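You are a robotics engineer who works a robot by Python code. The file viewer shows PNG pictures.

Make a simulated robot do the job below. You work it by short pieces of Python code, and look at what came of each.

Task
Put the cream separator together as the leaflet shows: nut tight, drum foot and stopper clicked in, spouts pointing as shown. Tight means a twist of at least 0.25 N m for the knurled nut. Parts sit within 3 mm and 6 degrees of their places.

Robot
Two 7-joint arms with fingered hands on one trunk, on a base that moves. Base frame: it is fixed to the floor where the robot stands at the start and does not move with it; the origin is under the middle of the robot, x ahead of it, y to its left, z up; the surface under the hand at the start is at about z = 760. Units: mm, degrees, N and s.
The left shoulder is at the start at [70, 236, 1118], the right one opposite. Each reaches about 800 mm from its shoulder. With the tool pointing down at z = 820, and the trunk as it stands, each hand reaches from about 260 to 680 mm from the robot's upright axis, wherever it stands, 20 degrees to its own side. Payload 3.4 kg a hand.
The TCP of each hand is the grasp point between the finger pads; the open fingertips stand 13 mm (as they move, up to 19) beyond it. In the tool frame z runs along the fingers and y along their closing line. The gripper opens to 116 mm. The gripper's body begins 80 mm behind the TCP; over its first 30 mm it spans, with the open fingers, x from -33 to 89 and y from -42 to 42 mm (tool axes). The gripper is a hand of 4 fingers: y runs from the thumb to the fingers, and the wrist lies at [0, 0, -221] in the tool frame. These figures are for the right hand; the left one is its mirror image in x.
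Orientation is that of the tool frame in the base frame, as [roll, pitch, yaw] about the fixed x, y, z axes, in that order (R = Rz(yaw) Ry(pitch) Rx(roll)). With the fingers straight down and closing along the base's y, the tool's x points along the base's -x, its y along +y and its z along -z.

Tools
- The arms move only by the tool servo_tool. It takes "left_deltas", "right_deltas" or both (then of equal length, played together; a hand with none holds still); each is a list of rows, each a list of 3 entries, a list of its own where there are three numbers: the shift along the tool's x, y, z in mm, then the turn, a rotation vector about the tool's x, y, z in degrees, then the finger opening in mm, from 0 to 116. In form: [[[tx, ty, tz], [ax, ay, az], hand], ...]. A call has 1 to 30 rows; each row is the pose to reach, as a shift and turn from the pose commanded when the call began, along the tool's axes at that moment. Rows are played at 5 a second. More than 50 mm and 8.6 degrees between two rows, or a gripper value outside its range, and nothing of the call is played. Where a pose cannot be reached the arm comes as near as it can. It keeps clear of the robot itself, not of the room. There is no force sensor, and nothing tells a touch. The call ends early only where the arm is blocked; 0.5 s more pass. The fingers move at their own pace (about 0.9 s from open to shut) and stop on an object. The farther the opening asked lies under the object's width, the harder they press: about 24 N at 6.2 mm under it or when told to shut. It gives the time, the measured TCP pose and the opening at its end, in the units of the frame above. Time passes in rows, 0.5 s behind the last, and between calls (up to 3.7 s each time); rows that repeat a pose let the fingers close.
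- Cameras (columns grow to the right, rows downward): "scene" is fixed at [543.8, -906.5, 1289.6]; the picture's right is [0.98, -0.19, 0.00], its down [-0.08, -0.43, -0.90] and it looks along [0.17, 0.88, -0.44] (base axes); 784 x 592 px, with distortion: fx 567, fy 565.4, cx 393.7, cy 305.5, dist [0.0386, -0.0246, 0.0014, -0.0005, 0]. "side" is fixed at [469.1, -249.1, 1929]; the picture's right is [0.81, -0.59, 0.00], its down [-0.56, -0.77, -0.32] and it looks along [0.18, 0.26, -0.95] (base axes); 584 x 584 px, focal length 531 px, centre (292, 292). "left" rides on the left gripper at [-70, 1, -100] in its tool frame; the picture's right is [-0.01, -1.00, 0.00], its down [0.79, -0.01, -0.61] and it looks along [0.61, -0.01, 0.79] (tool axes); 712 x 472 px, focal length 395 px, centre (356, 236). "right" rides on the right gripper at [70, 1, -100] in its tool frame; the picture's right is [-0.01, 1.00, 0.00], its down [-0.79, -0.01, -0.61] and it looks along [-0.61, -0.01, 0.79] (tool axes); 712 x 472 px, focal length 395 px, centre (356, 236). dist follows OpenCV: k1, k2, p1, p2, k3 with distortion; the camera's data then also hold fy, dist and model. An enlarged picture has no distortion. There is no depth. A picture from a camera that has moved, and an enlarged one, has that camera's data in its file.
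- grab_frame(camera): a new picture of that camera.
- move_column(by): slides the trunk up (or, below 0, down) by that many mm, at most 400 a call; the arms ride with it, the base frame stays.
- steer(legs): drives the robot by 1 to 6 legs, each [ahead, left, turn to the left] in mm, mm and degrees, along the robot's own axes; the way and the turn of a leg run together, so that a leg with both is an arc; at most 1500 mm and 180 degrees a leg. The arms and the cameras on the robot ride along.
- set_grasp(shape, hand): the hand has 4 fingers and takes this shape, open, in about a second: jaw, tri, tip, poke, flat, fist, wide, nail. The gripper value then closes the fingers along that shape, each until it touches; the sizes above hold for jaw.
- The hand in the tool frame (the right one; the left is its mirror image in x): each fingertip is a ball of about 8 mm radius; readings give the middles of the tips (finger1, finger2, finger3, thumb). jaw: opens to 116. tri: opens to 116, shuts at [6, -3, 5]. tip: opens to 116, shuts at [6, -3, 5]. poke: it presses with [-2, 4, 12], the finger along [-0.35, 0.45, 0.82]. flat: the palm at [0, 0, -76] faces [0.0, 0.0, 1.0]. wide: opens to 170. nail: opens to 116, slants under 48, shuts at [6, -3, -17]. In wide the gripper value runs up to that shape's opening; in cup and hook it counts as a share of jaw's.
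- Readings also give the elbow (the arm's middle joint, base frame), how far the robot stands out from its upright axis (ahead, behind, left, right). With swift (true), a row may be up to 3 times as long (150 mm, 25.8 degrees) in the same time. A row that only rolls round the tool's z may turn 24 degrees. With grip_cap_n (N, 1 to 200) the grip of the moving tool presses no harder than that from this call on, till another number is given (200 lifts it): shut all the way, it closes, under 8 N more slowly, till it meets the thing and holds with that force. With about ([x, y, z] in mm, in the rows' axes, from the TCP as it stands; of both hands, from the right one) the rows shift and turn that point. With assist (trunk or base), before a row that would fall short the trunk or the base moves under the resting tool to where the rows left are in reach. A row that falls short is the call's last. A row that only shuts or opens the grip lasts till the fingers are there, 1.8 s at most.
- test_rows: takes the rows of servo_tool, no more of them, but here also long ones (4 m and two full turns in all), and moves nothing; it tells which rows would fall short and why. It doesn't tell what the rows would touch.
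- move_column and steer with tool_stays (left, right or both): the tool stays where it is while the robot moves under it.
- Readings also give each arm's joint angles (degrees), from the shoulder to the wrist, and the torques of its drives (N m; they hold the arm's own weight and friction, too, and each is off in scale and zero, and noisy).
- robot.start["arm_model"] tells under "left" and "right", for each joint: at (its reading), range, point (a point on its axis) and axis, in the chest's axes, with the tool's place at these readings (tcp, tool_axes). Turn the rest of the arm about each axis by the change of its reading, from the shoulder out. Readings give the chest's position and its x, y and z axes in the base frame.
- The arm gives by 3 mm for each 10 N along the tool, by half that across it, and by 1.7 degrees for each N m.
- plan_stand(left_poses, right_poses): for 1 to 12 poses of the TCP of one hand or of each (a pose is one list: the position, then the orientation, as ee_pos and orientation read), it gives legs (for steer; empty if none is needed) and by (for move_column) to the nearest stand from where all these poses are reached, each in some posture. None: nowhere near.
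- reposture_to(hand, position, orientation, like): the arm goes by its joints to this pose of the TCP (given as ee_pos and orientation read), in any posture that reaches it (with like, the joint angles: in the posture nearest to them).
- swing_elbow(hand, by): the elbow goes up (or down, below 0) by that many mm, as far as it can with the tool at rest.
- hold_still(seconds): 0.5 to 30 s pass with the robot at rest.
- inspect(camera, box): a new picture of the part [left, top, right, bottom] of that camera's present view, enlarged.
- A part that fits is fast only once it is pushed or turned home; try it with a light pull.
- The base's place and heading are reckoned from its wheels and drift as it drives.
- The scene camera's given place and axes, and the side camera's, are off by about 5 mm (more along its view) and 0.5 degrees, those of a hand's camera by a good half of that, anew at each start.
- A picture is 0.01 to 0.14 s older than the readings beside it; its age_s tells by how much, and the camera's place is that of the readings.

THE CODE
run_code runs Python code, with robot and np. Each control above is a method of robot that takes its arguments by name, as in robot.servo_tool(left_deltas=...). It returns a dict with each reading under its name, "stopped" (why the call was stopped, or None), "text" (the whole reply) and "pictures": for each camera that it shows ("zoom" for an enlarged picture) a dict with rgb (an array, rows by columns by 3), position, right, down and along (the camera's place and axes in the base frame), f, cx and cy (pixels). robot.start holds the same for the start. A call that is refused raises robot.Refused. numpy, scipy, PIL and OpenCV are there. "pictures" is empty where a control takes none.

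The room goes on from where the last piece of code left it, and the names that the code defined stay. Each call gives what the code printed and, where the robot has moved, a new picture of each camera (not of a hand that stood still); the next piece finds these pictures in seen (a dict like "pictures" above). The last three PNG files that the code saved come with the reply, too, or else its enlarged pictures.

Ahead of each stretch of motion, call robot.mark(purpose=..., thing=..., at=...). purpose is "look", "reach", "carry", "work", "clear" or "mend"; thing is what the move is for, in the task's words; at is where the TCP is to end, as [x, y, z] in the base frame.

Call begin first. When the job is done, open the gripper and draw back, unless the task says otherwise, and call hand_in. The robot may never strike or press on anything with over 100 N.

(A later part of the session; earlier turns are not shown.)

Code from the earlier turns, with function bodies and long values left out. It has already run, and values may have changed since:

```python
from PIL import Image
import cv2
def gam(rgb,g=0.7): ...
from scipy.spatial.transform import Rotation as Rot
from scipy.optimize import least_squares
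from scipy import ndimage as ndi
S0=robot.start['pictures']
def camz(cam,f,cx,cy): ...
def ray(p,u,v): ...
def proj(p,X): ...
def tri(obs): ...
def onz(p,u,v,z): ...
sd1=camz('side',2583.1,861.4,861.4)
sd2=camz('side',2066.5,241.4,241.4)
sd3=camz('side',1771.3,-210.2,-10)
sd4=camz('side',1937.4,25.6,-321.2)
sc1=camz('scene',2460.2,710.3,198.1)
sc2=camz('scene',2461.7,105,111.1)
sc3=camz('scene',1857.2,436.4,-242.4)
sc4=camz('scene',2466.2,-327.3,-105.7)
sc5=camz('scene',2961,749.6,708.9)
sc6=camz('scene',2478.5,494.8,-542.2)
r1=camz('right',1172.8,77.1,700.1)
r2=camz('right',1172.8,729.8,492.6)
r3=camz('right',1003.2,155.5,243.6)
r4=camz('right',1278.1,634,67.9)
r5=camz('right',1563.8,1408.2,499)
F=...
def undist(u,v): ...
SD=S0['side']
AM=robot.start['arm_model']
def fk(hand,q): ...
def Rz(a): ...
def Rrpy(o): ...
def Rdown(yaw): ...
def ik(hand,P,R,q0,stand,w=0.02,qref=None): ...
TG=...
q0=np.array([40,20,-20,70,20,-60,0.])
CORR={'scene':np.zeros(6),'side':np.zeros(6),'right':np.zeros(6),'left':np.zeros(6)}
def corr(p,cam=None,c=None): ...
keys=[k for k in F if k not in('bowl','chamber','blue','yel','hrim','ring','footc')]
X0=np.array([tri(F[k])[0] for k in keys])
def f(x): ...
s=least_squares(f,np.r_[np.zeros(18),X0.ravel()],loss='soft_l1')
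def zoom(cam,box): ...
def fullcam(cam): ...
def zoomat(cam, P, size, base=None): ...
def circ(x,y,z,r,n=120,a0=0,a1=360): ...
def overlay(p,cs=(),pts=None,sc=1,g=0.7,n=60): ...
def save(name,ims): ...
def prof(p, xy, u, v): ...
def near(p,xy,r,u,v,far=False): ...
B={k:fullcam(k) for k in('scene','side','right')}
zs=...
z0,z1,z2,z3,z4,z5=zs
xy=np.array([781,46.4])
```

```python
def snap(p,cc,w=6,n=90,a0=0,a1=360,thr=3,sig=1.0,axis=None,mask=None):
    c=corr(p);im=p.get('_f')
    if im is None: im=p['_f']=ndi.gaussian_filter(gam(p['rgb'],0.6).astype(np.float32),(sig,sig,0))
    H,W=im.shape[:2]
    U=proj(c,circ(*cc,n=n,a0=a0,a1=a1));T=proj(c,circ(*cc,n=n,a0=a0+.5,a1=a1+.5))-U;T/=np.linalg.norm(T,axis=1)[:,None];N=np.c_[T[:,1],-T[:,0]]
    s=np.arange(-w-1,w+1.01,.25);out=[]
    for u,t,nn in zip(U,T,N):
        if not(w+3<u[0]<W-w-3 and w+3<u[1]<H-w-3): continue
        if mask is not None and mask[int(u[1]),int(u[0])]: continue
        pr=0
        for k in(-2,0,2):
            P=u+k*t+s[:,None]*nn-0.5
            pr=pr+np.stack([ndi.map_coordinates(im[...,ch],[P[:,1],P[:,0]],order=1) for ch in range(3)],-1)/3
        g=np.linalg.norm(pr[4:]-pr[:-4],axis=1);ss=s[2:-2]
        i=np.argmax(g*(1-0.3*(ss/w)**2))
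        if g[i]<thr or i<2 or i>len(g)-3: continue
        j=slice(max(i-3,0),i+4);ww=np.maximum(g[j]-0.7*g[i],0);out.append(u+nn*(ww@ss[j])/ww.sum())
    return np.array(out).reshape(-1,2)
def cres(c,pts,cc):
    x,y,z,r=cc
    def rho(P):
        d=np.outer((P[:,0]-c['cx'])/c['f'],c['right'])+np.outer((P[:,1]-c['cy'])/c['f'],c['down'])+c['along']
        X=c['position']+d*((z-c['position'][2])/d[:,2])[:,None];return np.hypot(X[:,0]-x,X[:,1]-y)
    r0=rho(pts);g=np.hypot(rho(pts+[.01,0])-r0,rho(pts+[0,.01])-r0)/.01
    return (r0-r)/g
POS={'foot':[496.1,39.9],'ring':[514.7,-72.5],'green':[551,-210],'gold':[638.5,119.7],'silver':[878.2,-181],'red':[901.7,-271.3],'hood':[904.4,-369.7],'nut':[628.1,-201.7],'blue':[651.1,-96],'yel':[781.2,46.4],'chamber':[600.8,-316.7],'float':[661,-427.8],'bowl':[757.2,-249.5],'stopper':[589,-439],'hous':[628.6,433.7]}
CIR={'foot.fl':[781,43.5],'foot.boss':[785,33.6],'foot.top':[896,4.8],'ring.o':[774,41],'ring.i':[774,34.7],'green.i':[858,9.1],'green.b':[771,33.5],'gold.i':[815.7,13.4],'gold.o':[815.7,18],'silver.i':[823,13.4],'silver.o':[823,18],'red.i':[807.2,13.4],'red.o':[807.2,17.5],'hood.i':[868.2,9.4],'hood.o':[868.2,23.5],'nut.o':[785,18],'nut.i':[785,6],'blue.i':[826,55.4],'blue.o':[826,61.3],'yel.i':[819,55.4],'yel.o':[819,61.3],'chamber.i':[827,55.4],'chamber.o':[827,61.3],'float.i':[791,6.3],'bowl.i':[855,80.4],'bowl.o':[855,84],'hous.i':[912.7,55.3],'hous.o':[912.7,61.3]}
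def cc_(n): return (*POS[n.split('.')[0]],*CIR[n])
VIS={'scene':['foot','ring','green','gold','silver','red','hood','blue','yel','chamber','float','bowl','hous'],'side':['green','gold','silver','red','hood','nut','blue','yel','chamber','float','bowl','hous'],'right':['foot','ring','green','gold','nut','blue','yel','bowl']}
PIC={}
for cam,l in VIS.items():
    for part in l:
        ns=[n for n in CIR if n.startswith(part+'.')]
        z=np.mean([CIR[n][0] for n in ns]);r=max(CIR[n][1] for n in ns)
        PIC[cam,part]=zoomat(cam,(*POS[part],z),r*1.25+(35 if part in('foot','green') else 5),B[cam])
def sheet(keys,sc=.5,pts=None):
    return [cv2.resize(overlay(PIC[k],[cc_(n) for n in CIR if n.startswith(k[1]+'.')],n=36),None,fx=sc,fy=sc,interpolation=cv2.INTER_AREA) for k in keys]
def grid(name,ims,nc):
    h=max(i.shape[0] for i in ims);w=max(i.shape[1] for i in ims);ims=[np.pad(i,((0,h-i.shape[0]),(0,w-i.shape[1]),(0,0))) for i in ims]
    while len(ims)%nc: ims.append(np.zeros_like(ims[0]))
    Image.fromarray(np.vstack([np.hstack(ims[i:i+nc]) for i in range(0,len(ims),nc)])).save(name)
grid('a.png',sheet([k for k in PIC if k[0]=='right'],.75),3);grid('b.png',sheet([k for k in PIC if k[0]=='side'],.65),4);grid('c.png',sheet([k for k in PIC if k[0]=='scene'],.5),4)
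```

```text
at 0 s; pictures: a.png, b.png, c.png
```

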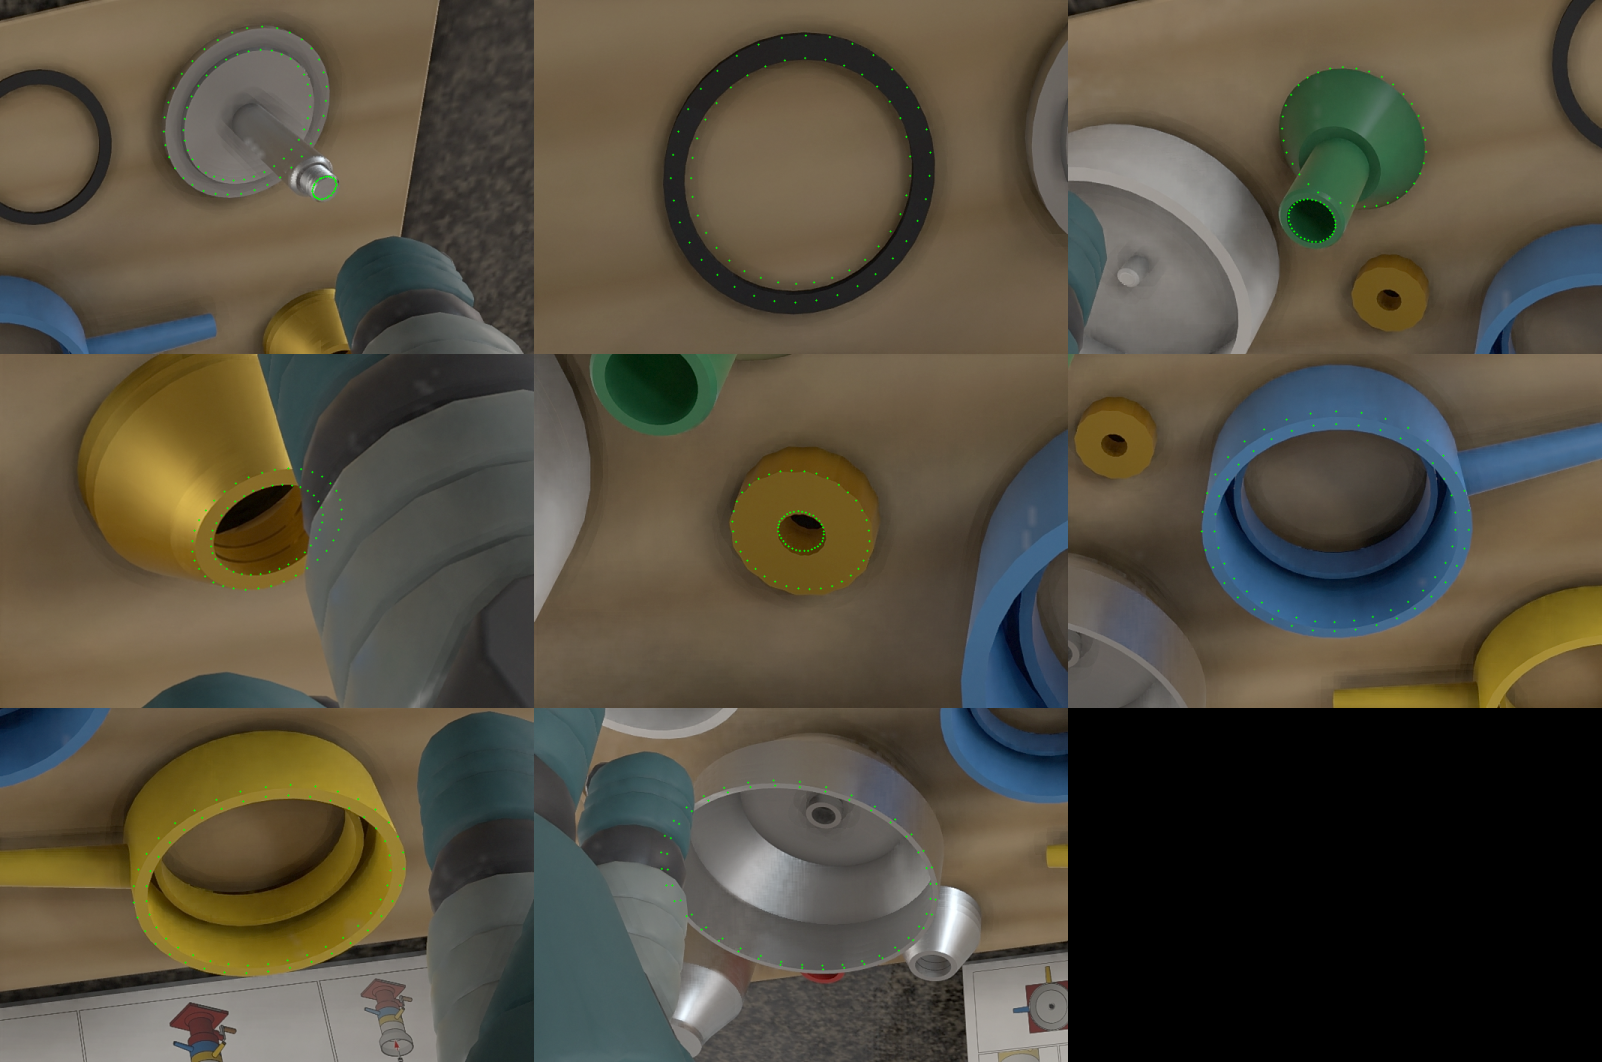

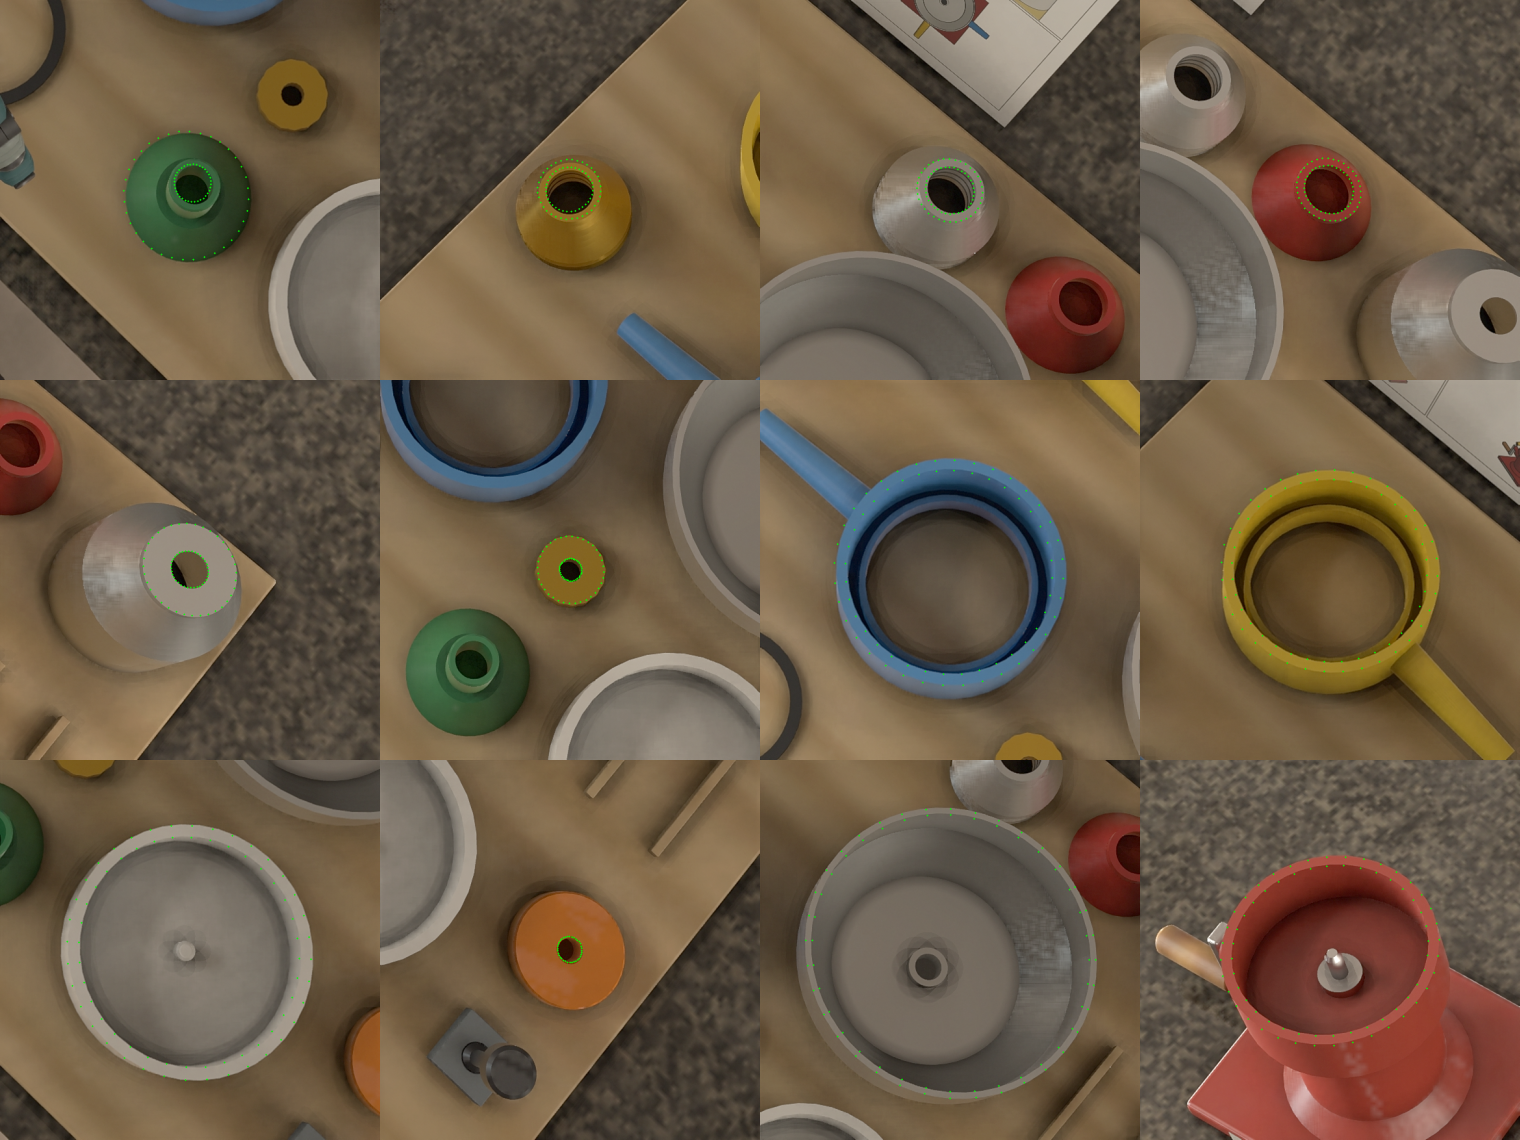

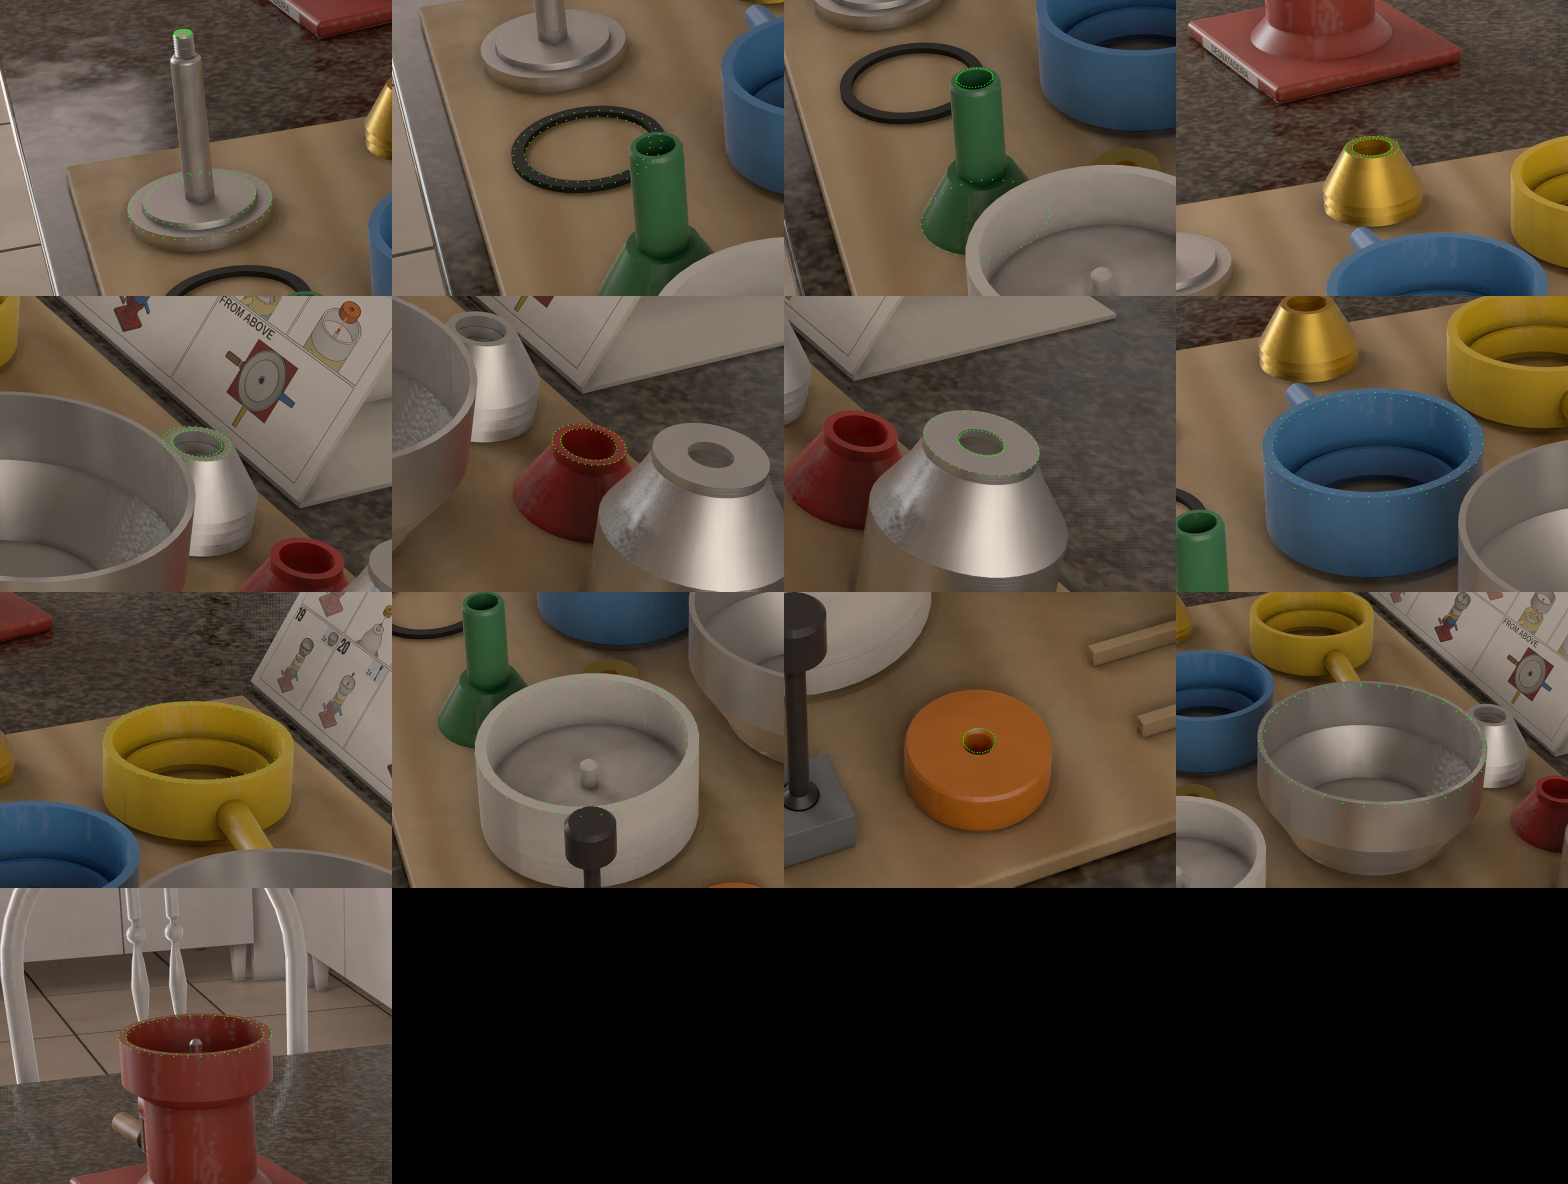

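```python
CIR['ring.o']=[774.5,43.4];CIR['ring.i']=[774.5,36.7];POS['ring']=[515.3,-72.8];CIR['nut.o']=[785,19]
POS['blue']=[652.5,-96];CIR['blue.i'][0]=CIR['blue.o'][0]=827;POS['yel']=[782.5,46];CIR['yel.i'][0]=CIR['yel.o'][0]=820;POS['bowl']=[757.5,-249]
CIR['foot.top']=[896,4.3]
ZSH={'ring.i':'ring.o','gold.i':'gold.o','silver.i':'silver.o','red.i':'red.o','hood.i':'hood.o','nut.i':'nut.o','blue.i':'blue.o','yel.i':'yel.o','chamber.i':'chamber.o','bowl.i':'bowl.o','hous.i':'hous.o'}
def mmpx(p,cc): c=corr(p);return ((np.array(cc[:3])-c['position'])@c['along'])/c['f']
def getobs(wmm):
    O=[]
    for (cam,part),p in PIC.items():
        for n in CIR:
            if n.startswith(part+'.'):
                cc=cc_(n);w=max(2.5,wmm/mmpx(p,cc)*(0.6 if cam=='scene' else 1))
                pts=snap(p,cc,w=w,n=48)
                if len(pts)>8:O.append(dict(p=p,n=n,pts=pts))
    return O
def bundle(O,cams=('scene','side','right'),verbose=True):
    parts=sorted({o['n'].split('.')[0] for o in O});cn=sorted({o['n'] for o in O})
    x0=np.r_[np.concatenate([CORR[c] for c in cams]),np.ravel([POS[k] for k in parts]),np.ravel([CIR[k] for k in cn])]
    n1=6*len(cams);n2=n1+2*len(parts);sg=np.array([5,5,8,.5,.5,.5])
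    def un(x):
        C=dict(CORR);C.update({c:x[6*i:6*i+6] for i,c in enumerate(cams)});P=dict(zip(parts,x[n1:n2].reshape(-1,2)));Q={k:list(v) for k,v in zip(cn,x[n2:].reshape(-1,2))}
        for a,b in ZSH.items():
            if a in Q and b in Q:Q[a][0]=Q[b][0]
        return C,P,Q
    def res(x):
        C,P,Q=un(x);return [cres(corr(o['p'],c=C[o['p']['cam']]),o['pts'],(*P[o['n'].split('.')[0]],*Q[o['n']])) for o in O]
    def f(x):
        r=np.concatenate(res(x));r=np.sign(r)*np.sqrt(np.log1p((r/0.7)**2))*0.5
        return np.r_[r,np.concatenate([x[6*i:6*i+6]/(sg*(.55 if c in('right','left') else 1)) for i,c in enumerate(cams)]),(x[n1:]-x0[n1:])/30]
    s=least_squares(f,x0,max_nfev=25);C,P,Q=un(s.x);CORR.update(C);POS.update({k:list(v) for k,v in P.items()});CIR.update(Q)
    if verbose:
        print({k:CORR[k] for k in cams});print({k:np.round(POS[k],1).tolist() for k in parts});print({k:np.round(CIR[k],2).tolist() for k in cn})
        print([(o['p']['cam'][:2],o['n'],round(float(np.median(abs(r))),1)) for o,r in zip(O,res(s.x)) if np.median(abs(r))>0.6])
import time;t=time.time()
bundle(getobs(1.7),verbose=False);O0=getobs(1.0);bundle(O0);print(time.time()-t)
```

```text
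{'scene': array([ 1.08, -2.28, -4.79,  0.07,  0.43, -0.19]), 'side': array([ 0.82,  0.21,  4.55, -0.03,  0.  ,  0.27]), 'right': array([ 0.28, -0.63, -0.3 , -0.03,  0.17, -0.03])}
{'blue': [653.0, -94.8], 'bowl': [758.5, -248.1], 'chamber': [601.9, -315.8], 'float': [661.6, -427.1], 'foot': [497.2, 40.8], 'gold': [639.0, 120.8], 'green': [551.8, -209.9], 'hood': [905.2, -369.0], 'hous': [630.5, 440.9], 'nut': [628.5, -200.5], 'red': [903.6, -270.4], 'ring': [516.2, -72.8], 'silver': [881.2, -179.9], 'yel': [783.8, 48.0]}
{'blue.i': [828.4, 55.56], 'blue.o': [828.4, 61.65], 'bowl.i': [854.86, 81.25], 'bowl.o': [854.86, 84.8], 'chamber.i': [828.36, 55.62], 'chamber.o': [828.36, 61.68], 'float.i': [790.75, 6.84], 'foot.boss': [786.66, 34.3], 'foot.fl': [782.69, 43.78], 'foot.top': [896.25, 4.9], 'gold.i': [815.26, 13.4], 'gold.o': [815.26, 17.98], 'green.b': [772.61, 33.75], 'green.i': [857.37, 9.34], 'hood.i': [869.24, 9.46], 'hood.o': [869.24, 23.89], 'hous.i': [909.85, 55.68], 'hous.o': [909.85, 61.79], 'nut.i': [786.47, 6.19], 'nut.o': [786.47, 18.69], 'red.i': [807.34, 13.43], 'red.o': [807.34, 17.9], 'ring.i': [776.49, 35.83], 'ring.o': [776.49, 42.79], 'silver.i': [822.1, 13.4], 'silver.o': [822.1, 17.99], 'yel.i': [818.34, 55.59], 'yel.o': [818.34, 61.67]}
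[('sc', 'bowl.i', 1.3), ('sc', 'bowl.o', 1.2), ('sc', 'hous.i', 0.7), ('sc', 'hous.o', 1.2), ('ri', 'ring.i', 0.8), ('ri', 'bowl.i', 1.9), ('ri', 'bowl.o', 2.1)]
24.5808846950531
at 0 s; pictures: none, as the robot has not moved
```

```python
ST=dict(robot.start);CMD={}
def pose(h='right',s=None): s=s or ST;return np.array(s[h+'_ee_pos'],float),Rrpy(s[h+'_orientation'])
GR={'left':116.,'right':116.}
def sync(h=None):
    for k in ([h] if h else ['left','right']): CMD[k]=pose(k)
sync()
LOG=[]
def upd(r,show=True,h='right'):
    ST.update({k:v for k,v in r.items() if k!='pictures'});LOG.append({k:v for k,v in r.items() if k not in('pictures','text')})
    if show:
        P,R=pose(h);e=P-CMD[h][0];er=np.degrees(Rot.from_matrix(R@CMD[h][1].T).as_rotvec())
        print('t',ST['time_s'],'stop',r.get('stopped'),h,P,ST[h+'_orientation'],'w',ST[h+'_grip_width'],'| err',e,er)
        print('  q',ST[h+'_joint angles'],'tq',ST[h+'_joint torques'],'elb',ST[h+'_elbow'],'chest',ST['chest position'])
        print('  tips',ST[h+'_fingertips'])
    return r
robot.mark(purpose='reach',thing='drum foot',at=[503,44,862])
r=upd(robot.set_grasp(shape='tri',hand='right'));print(r['text'])
```

```text
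t 0.9 stop None right [ 462.8 -105.5 1094.6] [-179.9, -0.1, -180.0] w 115.6 | err [ 0.2 -0.1  0.1] [-0.1 -0.   0. ]
  q [102.5, 27.6, -70.6, 87.6, 101.1, -115.3, -25.6] tq [13.02, -0.81, 6.25, -1.04, 0.05, -0.18, -0.35] elb [315.6, -339.9, 1185.1] chest [4.0, 2.5, 1118.6]
  tips [[18.7, 66.3, 5.2], [-18.6, 65.6, 5.2], [-18.9, -65.5, 5.1], [19.3, -65.7, 4.6]]
time_s: 0.9
left_ee_pos: [384.1, 269.0, 1097.4]
left_orientation: [-179.9, -0.2, 180.0]
left_grip_width: 115.9
left_shape: jaw
left_fingertips: [[-19.4, 66.1, 5.0], [19.1, 66.2, 5.1], [19.2, -66.7, 5.6], [-18.4, -66.3, 4.7]]
left_joint angles: [112.8, 64.0, -78.3, 111.5, 112.9, -115.3, 143.8]
left_joint torques: [8.11, -2.37, 5.2, -0.9, 0.01, 0.01, -0.02]
left_elbow: [203.3, 470.4, 1182.8]
right_ee_pos: [462.8, -105.5, 1094.6]
right_orientation: [-179.9, -0.1, -180.0]
right_grip_width: 115.6
right_shape: tri
right_fingertips: [[18.7, 66.3, 5.2], [-18.6, 65.6, 5.2], [-18.9, -65.5, 5.1], [19.3, -65.7, 4.6]]
right_joint angles: [102.5, 27.6, -70.6, 87.6, 101.1, -115.3, -25.6]
right_joint torques: [13.02, -0.81, 6.25, -1.04, 0.05, -0.18, -0.35]
right_elbow: [315.6, -339.9, 1185.1]
trunk travel left (down, up): [-625.0, 315.0]
robot x, y, heading: [-2.8, -0.3, 0.3]
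stands out: [510.0, 263.0, 539.0, 411.0]
chest position: [4.0, 2.5, 1118.6]
chest axes: [[1.0, 0.0, -0.0027], [0.0, 1.0, -0.0007], [0.0027, 0.0007, 1.0]]
at 1 s; pictures: scene, side
```

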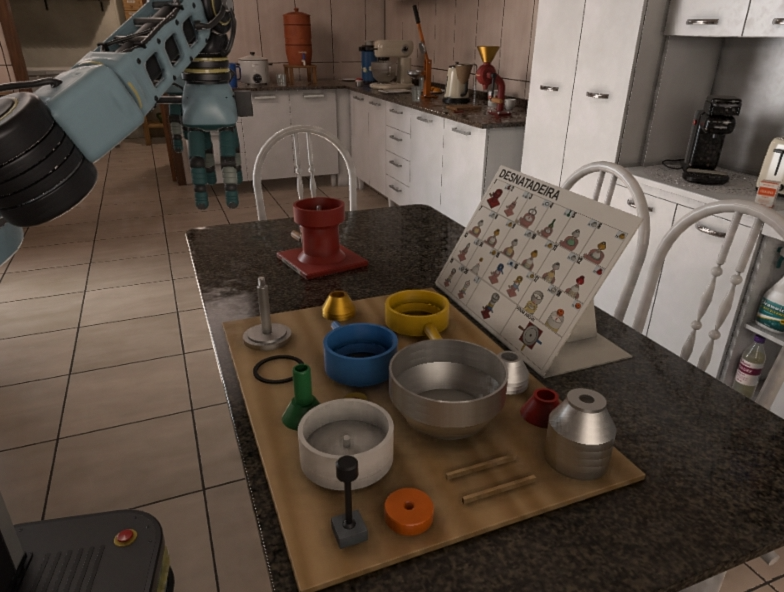

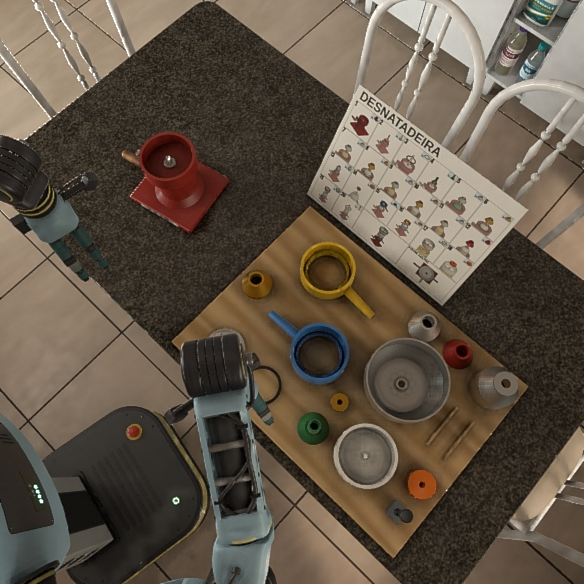

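```python
from scipy.spatial.transform import Slerp
def dense(wps,blend=60):
    # wps: list of (P,R,g); rounded polyline in position, slerp in orientation
    P=np.array([w[0] for w in wps],float);G=np.array([w[2] for w in wps],float);sl=Slerp(np.arange(len(wps)),Rot.from_matrix([w[1] for w in wps]))
    n=len(wps);L=np.maximum(np.linalg.norm(np.diff(P,axis=0),axis=1),1e-6)
    lin=lambda u:np.array([np.interp(u,np.arange(n),P[:,k]) for k in range(3)]).T
    U=np.linspace(0,n-1,400*(n-1)+1);X=lin(U)
    bl=blend if np.ndim(blend) else [blend]*n
    for i in range(1,n-1):
        b=bl[i-1];a0=min(b/L[i-1],.5 if i>1 else .8);a1=min(b/L[i],.5 if i<n-2 else .8)
        if b<=0: continue
        m=(U>=i-a0)&(U<=i+a1);t=np.where(U[m]<i,.5*(U[m]-i+a0)/a0,.5+.5*(U[m]-i)/a1)[:,None]
        X[m]=(1-t)**2*lin(i-a0)+2*t*(1-t)*P[i]+t**2*lin(i+a1)
    return X,sl(U),np.interp(U,np.arange(n),G)
def sample(wps,v=42,w=7.5,blend=60,ramp=(2,3),wz=None):
    X,Rs,G=dense(wps,blend)
    ds=np.maximum(np.linalg.norm(np.diff(X,axis=0),axis=1)/v,np.degrees((Rs[:-1].inv()*Rs[1:]).magnitude())/w)+1e-9
    s=np.r_[0,np.cumsum(ds)];S=s[-1]
    for N in range(1,200):
        k=np.arange(N);sp=np.minimum(1,np.minimum((k+1)/(ramp[0]+1),(N-k)/(ramp[1]+1)))
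        if sp.sum()>=S:break
    idx=np.clip(np.searchsorted(s,np.cumsum(sp)/sp.sum()*S),0,len(s)-1);idx[-1]=len(s)-1
    return [(X[i],Rs[int(i)].as_matrix(),G[i]) for i in idx]
def rows(h,seq):
    P0,R0=CMD[h];return [[(R0.T@(np.array(P)-P0)).tolist(),np.degrees(Rot.from_matrix(R0.T@R).as_rotvec()).tolist(),float(g)] for P,R,g in seq]
def play(seq,h='right',show=True,**kw):
    for i in range(0,len(seq),30):
        ch=seq[i:i+30];r=robot.servo_tool(**{h+'_deltas':rows(h,ch)},**kw)
        CMD[h]=(np.array(ch[-1][0],float),ch[-1][1]);GR[h]=ch[-1][2];upd(r,show and i+30>=len(seq),h)
        if r.get('stopped') or 'short' in r['text']:
            print('!!',r.get('stopped'),[l for l in r['text'].split('\n') if 'short' in l]);sync(h);break
    return r
def W(h,*wps):
    out=[(CMD[h][0],CMD[h][1],GR[h])]
    for w in wps:
        P=w[0];R=w[1] if len(w)>1 and w[1] is not None else out[-1][1];g=w[2] if len(w)>2 and w[2] is not None else out[-1][2]
        out.append((np.array(P,float),Rdown(R) if np.isscalar(R) else R,g))
    return out
def go(*wps,h='right',v=42,w=7.5,blend=60,ramp=(2,3),**kw): return play(sample(W(h,*wps),v,w,blend,ramp),h,**kw)
def test(*wps,h='right',v=42,w=7.5,blend=60,ramp=(2,3)):
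    seq=sample(W(h,*wps),v,w,blend,ramp);print(len(seq),'rows');print(robot.test_rows(**{h+'_deltas':rows(h,seq[:30])})['text'])
def grip(g,h='right',n=1,**kw): return play([(CMD[h][0],CMD[h][1],g)]*n,h,**kw)
test(((503.2,43.8,940),180,40))
r=go(((503.2,43.8,940),180,40))
```

```text
8 rows
every row is in reach
right fingertips at the last pose, as now bent (base frame): [[483.0, 109.0, 936.0], [521.0, 109.0, 936.0], [521.0, -23.0, 936.0], [483.0, -23.0, 936.0]]
t 3.9 stop None right [502.4  43.8 940.9] [-179.9, -0.1, -180.0] w 40.4 | err [-0.8  0.   0.9] [-0.1  0.1  0. ]
  q [97.5, 2.3, -92.1, 66.7, 97.5, -91.3, -25.7] tq [14.26, 0.48, 6.58, -0.56, 0.08, -0.19, -0.25] elb [343.9, -218.9, 1153.8] chest [3.2, 0.7, 1118.0]
  tips [[19.7, 28.5, 4.0], [-18.8, 28.1, 3.4], [-19.0, -28.3, 4.0], [19.0, -27.7, 4.8]]
at 4 s; pictures: scene, right, side
```

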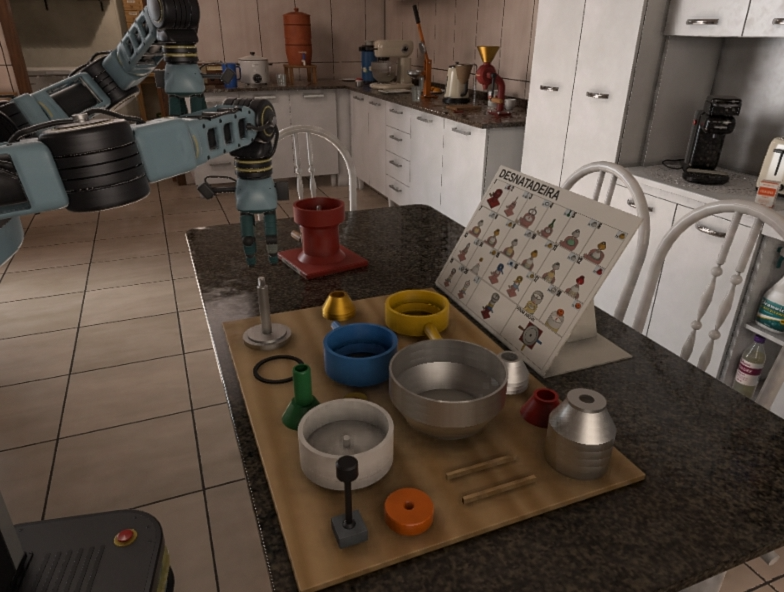

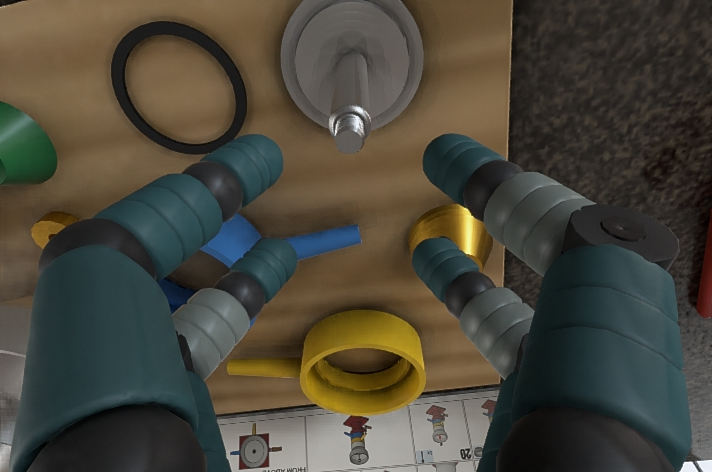

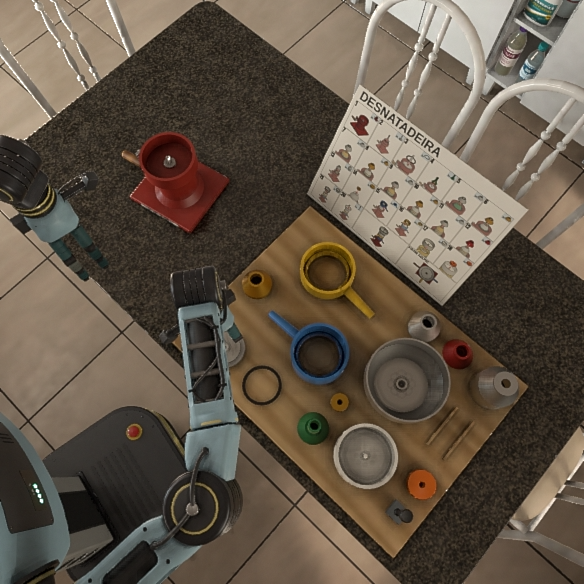

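```python
def T2W(v,h='right',s=None): P,R=pose(h,s);return P+R@np.array(v,float)
def W2T(X,h='right',s=None): P,R=pose(h,s);return R.T@(np.array(X,float)-P)
b=fullcam('right')
def addpics(parts,b,tag,cam='right'):
    ks=[]
    for part in parts:
        ns=[n for n in CIR if n.startswith(part+'.')]
        z=np.mean([CIR[n][0] for n in ns]);r=max(CIR[n][1] for n in ns)
        PIC[cam+tag,part]=zoomat(cam,(*POS[part],z),r*1.25+5,b);ks.append((cam+tag,part))
    return ks
ks=addpics(['foot','ring','yel'],b,'1')
PIC['right1','foot']=zoom('right',[220,0,480,172])
grid('a.png',sheet(ks,.75),3)
tp=zoom('right',[200,110,510,315]);TP1=(tp,dict(ST))
im=gam(tp['rgb']).copy();c=corr(tp)
for t in ST['right_fingertips']:
    X=T2W(t);u,v=proj(c,X);d=np.linalg.norm(X-c['position']);cv2.circle(im,(int(u),int(v)),int(8*c['f']/d),(0,255,0),1)
save('b.png',cv2.resize(im,None,fx=2,fy=2))
```

```text
at 4 s; pictures: a.png, b.png
```

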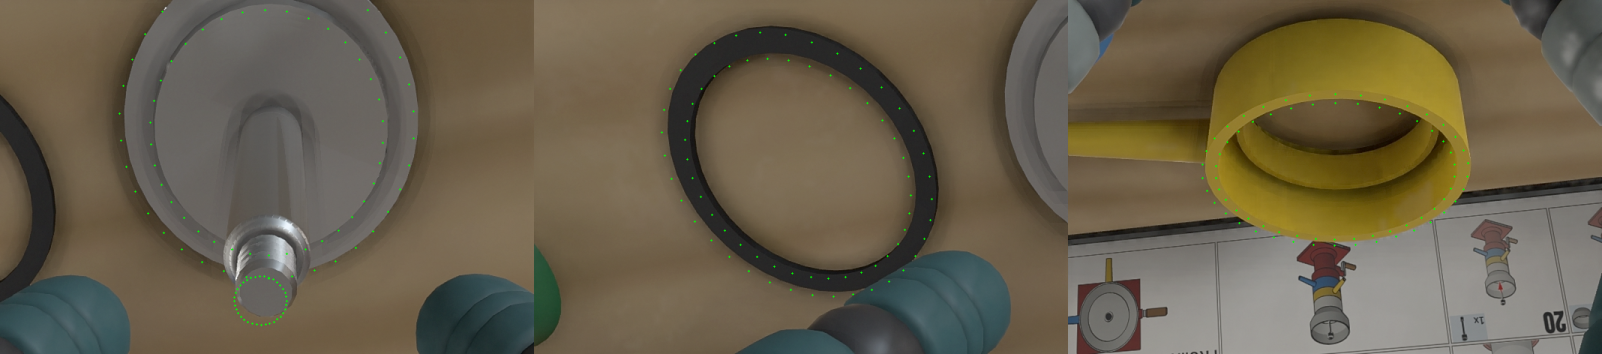

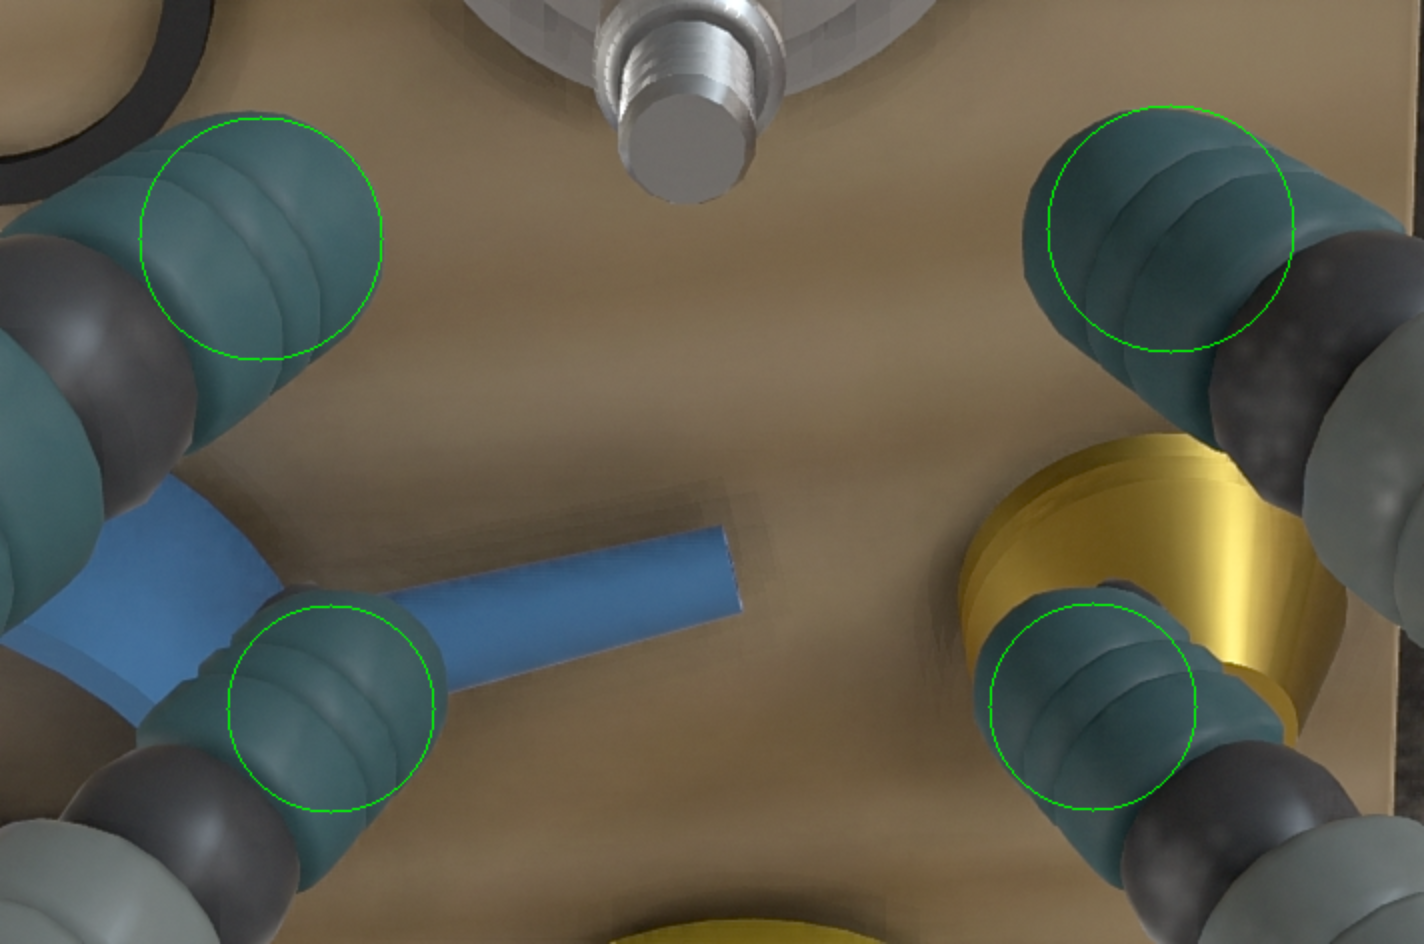

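```python
def camtool(p,s):
    P,R=pose('right',s);return R.T@(p['position']-P),np.degrees(Rot.from_matrix(R.T@np.array([p['right'],p['down'],p['along']]).T).as_rotvec())
print(camtool(S0['right'],robot.start),camtool(B['right'],robot.start),camtool(b,ST),camtool(tp,ST),camtool(seen['right'],ST))
print(b['position'],b['along'],ST['right_ee_pos'])
def fitpart(p,part,ns=None,w=(2.0,1.0),freez=False,show=False,arcs=None,init=None,dz=0):
    ns=ns or [n for n in CIR if n.startswith(part+'.')];c=corr(p);x=np.r_[POS[part] if init is None else init,dz].astype(float)
    for wm in w:
        ob=[]
        for n in ns:
            cc=(x[0],x[1],CIR[n][0]+x[2],CIR[n][1]);a=(arcs or {}).get(n,(0,360))
            pts=snap(p,cc,w=max(2.5,wm/mmpx(p,cc)),n=72,a0=a[0],a1=a[1])
            if len(pts)>3: ob.append((n,pts))
        def f(y):
            z=y[2] if freez else dz
            return np.r_[np.concatenate([cres(c,pts,(y[0],y[1],CIR[n][0]+z,CIR[n][1])) for n,pts in ob]),1e-3*(y[2]-dz)]
        s=least_squares(f,x,loss='cauchy',f_scale=1.0);x=s.x
    if show: return x,overlay(p,[(x[0],x[1],CIR[n][0]+x[2],CIR[n][1]) for n in ns],pts=np.vstack([o[1] for o in ob]))
    return x,round(float(np.median(abs(s.fun))),2),len(s.fun)
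for k in ks: print(k,POS[k[1]],fitpart(PIC[k],k[1]),fitpart(PIC[k],k[1],freez=True))
```

```text
(array([ 68.67,   1.  , -99.08]), array([-29.08, -29.51,  86.98])) (array([ 68.67,   1.  , -99.08]), array([-29.08, -29.51,  86.98])) (array([ 69.67,   0.33, -97.78]), array([-29.17, -29.35,  87.01])) (array([ 69.67,   0.33, -97.78]), array([-29.17, -29.35,  87.01])) (array([ 69.67,   0.33, -97.78]), array([-29.17, -29.35,  87.01]))
[ 432.9   44.3 1038.8] [ 0.6  -0.01 -0.8 ] [502.4, 43.8, 940.9]
('right1', 'foot') [np.float64(497.15442355701236), np.float64(40.79918504436415)] (array([495.48,  41.9 ,   0.  ]), 0.63, 181) (array([495.91,  41.99,  -1.11]), 0.46, 186)
('right1', 'ring') [np.float64(516.2483173896624), np.float64(-72.82797246316873)] (array([514.73, -70.62,   0.  ]), 0.88, 137) (array([515.1 , -71.28,  -1.29]), 0.4, 123)
('right1', 'yel') [np.float64(783.7561287820625), np.float64(47.99547587505305)] (array([780.79,  49.21,   0.  ]), 0.67, 143) (array([782.66,  49.3 ,  -1.33]), 0.2, 142)
at 4 s; pictures: none, as the robot has not moved
```

```python
CT=[]
def logct():
    p=fullcam('right');CT.append((ST['time_s'],*camtool(p,ST),ST['right_ee_pos']));print('  cam in tool',CT[-1][1],CT[-1][2]);return p
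robot.mark(purpose='reach',thing='drum foot',at=[515,42,860])
r=go(((515.6,42.0,900),180,36),((515.6,42.0,859),180,30),v=25,blend=25)
b=logct()
r=grip(0)
b=logct()
```

```text
t 5.5 stop None right [514.6  41.7 860.3] [-179.9, -0.2, -180.0] w 30.8 | err [-1.  -0.3  1.3] [-0.1  0.2  0. ]
  q [89.7, 0.7, -96.9, 62.6, 92.9, -83.8, -28.3] tq [13.38, -0.2, 6.15, -0.23, 0.03, -0.08, -0.24] elb [344.5, -212.4, 1114.8] chest [4.1, 1.5, 1119.4]
  tips [[19.5, 22.5, 4.8], [-19.3, 22.1, 5.3], [-19.1, -22.6, 5.4], [19.2, -24.0, 4.1]]
  cam in tool [ 69.35   0.83 -99.16] [-29.15 -29.48  86.94]
t 7.0 stop None right [514.7  41.8 860.3] [-179.9, -0.1, -180.0] w 9.8 | err [-0.9 -0.2  1.3] [-0.1  0.1  0. ]
  q [89.7, 0.8, -96.9, 62.6, 92.9, -83.7, -28.3] tq [14.06, -0.78, 6.08, -0.29, -0.07, -0.22, -0.25] elb [344.5, -212.4, 1114.8] chest [4.0, 1.6, 1119.4]
  tips [[19.3, 13.8, 5.2], [-18.9, 5.9, 3.9], [-19.1, -6.5, 4.2], [19.2, -15.3, 4.1]]
  cam in tool [ 69.17   0.83 -99.18] [-29.1  -29.42  86.98]
at 7 s; pictures: scene, right, side
```

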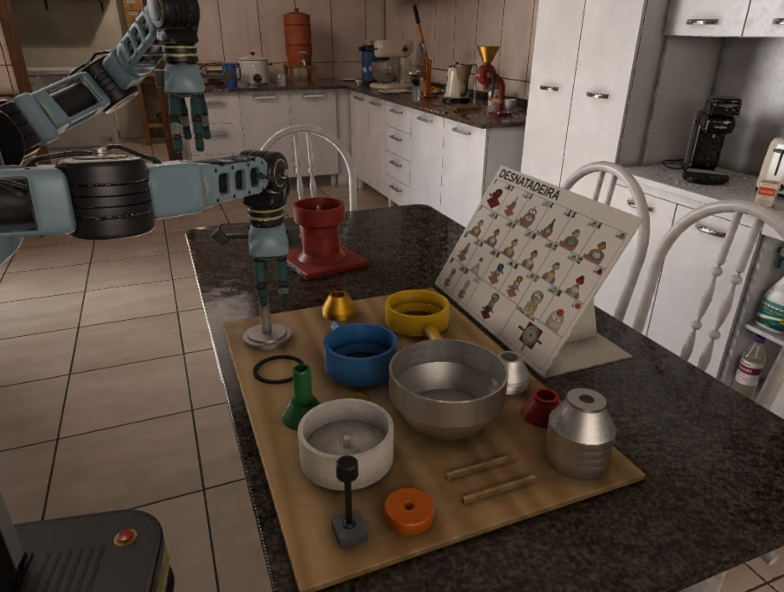

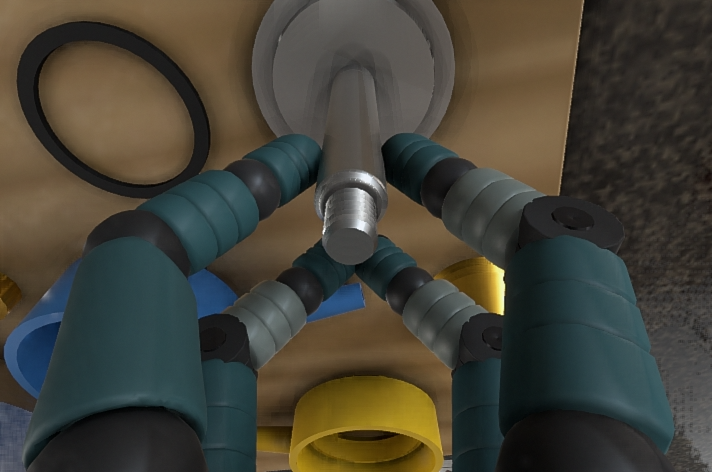

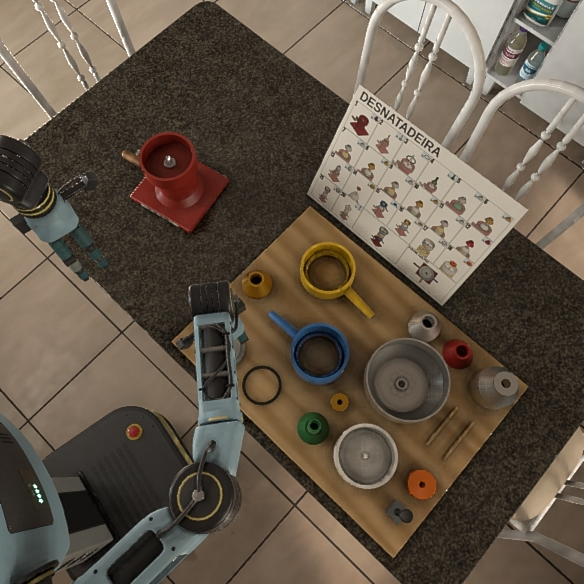

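```python
PIC['right2','foot']=zoom('right',[230,0,480,166]);PIC['right2','ring']=zoom('right',[0,10,300,209]);PIC['right2','top']=zoom('right',[290,180,410,270])
PIC['right2','yel']=zoom('right',[270,350,454,472])
for k in [('right2','foot'),('right2','ring'),('right2','yel')]:
    print(k,fitpart(PIC[k],k[1],ns={'foot':['foot.fl','foot.boss']}.get(k[1]),freez=True,w=(2.5,1.5,.8)))
CIR['foot.top'][1]=4.4
print(fitpart(PIC['right2','top'],'foot',ns=['foot.top'],init=[495.9,42],dz=-1,w=(1,.5)))
S2=dict(ST)
def legs_to(x,y,hd):
    x0,y0,h0=ST['robot x, y, heading'];th=np.radians(hd-h0);D=Rz(-h0)[:2,:2]@[x-x0,y-y0]
    M=np.array([[np.sin(th),-(1-np.cos(th))],[1-np.cos(th),np.sin(th)]])/th if abs(th)>1e-4 else np.eye(2)
    a=np.linalg.solve(M,D);return [[float(a[0]),float(a[1]),float(hd-h0)]]
print(legs_to(118,240,30))
robot.mark(purpose='carry',thing='drum foot',at=[647,450,968])
r=robot.move_column(by=165);upd(r,False);sync();upd(r)
```

```text
('right2', 'foot') (array([496.51,  41.55,  -0.65]), 0.24, 75)
('right2', 'ring') (array([515.71, -71.85,  -0.47]), 0.52, 133)
('right2', 'yel') (array([783.09,  48.86,  -0.5 ]), 0.15, 80)
(array([496.43,  41.99,  -1.  ]), 3.91, 40)
[[181.42768042477482, 202.63874762082685, 29.7]]
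t 9.7 stop None right [ 515.    41.  1025.1] [-179.9, -0.1, -180.0] w 10.6 | err [0. 0. 0.] [0. 0. 0.]
  q [90.5, 0.8, -98.3, 62.9, 94.1, -82.8, -28.1] tq [15.47, -0.29, 6.86, -0.34, 0.03, -0.16, -0.25] elb [343.1, -212.5, 1283.2] chest [4.6, 2.1, 1285.5]
  tips [[19.2, 12.4, 4.1], [-19.1, 5.5, 2.4], [-18.6, -5.4, 3.2], [18.9, -14.2, 3.9]]
at 10 s; pictures: scene, right, left, side, 091_zoom.png, 092_zoom.png, 093_zoom.png
```

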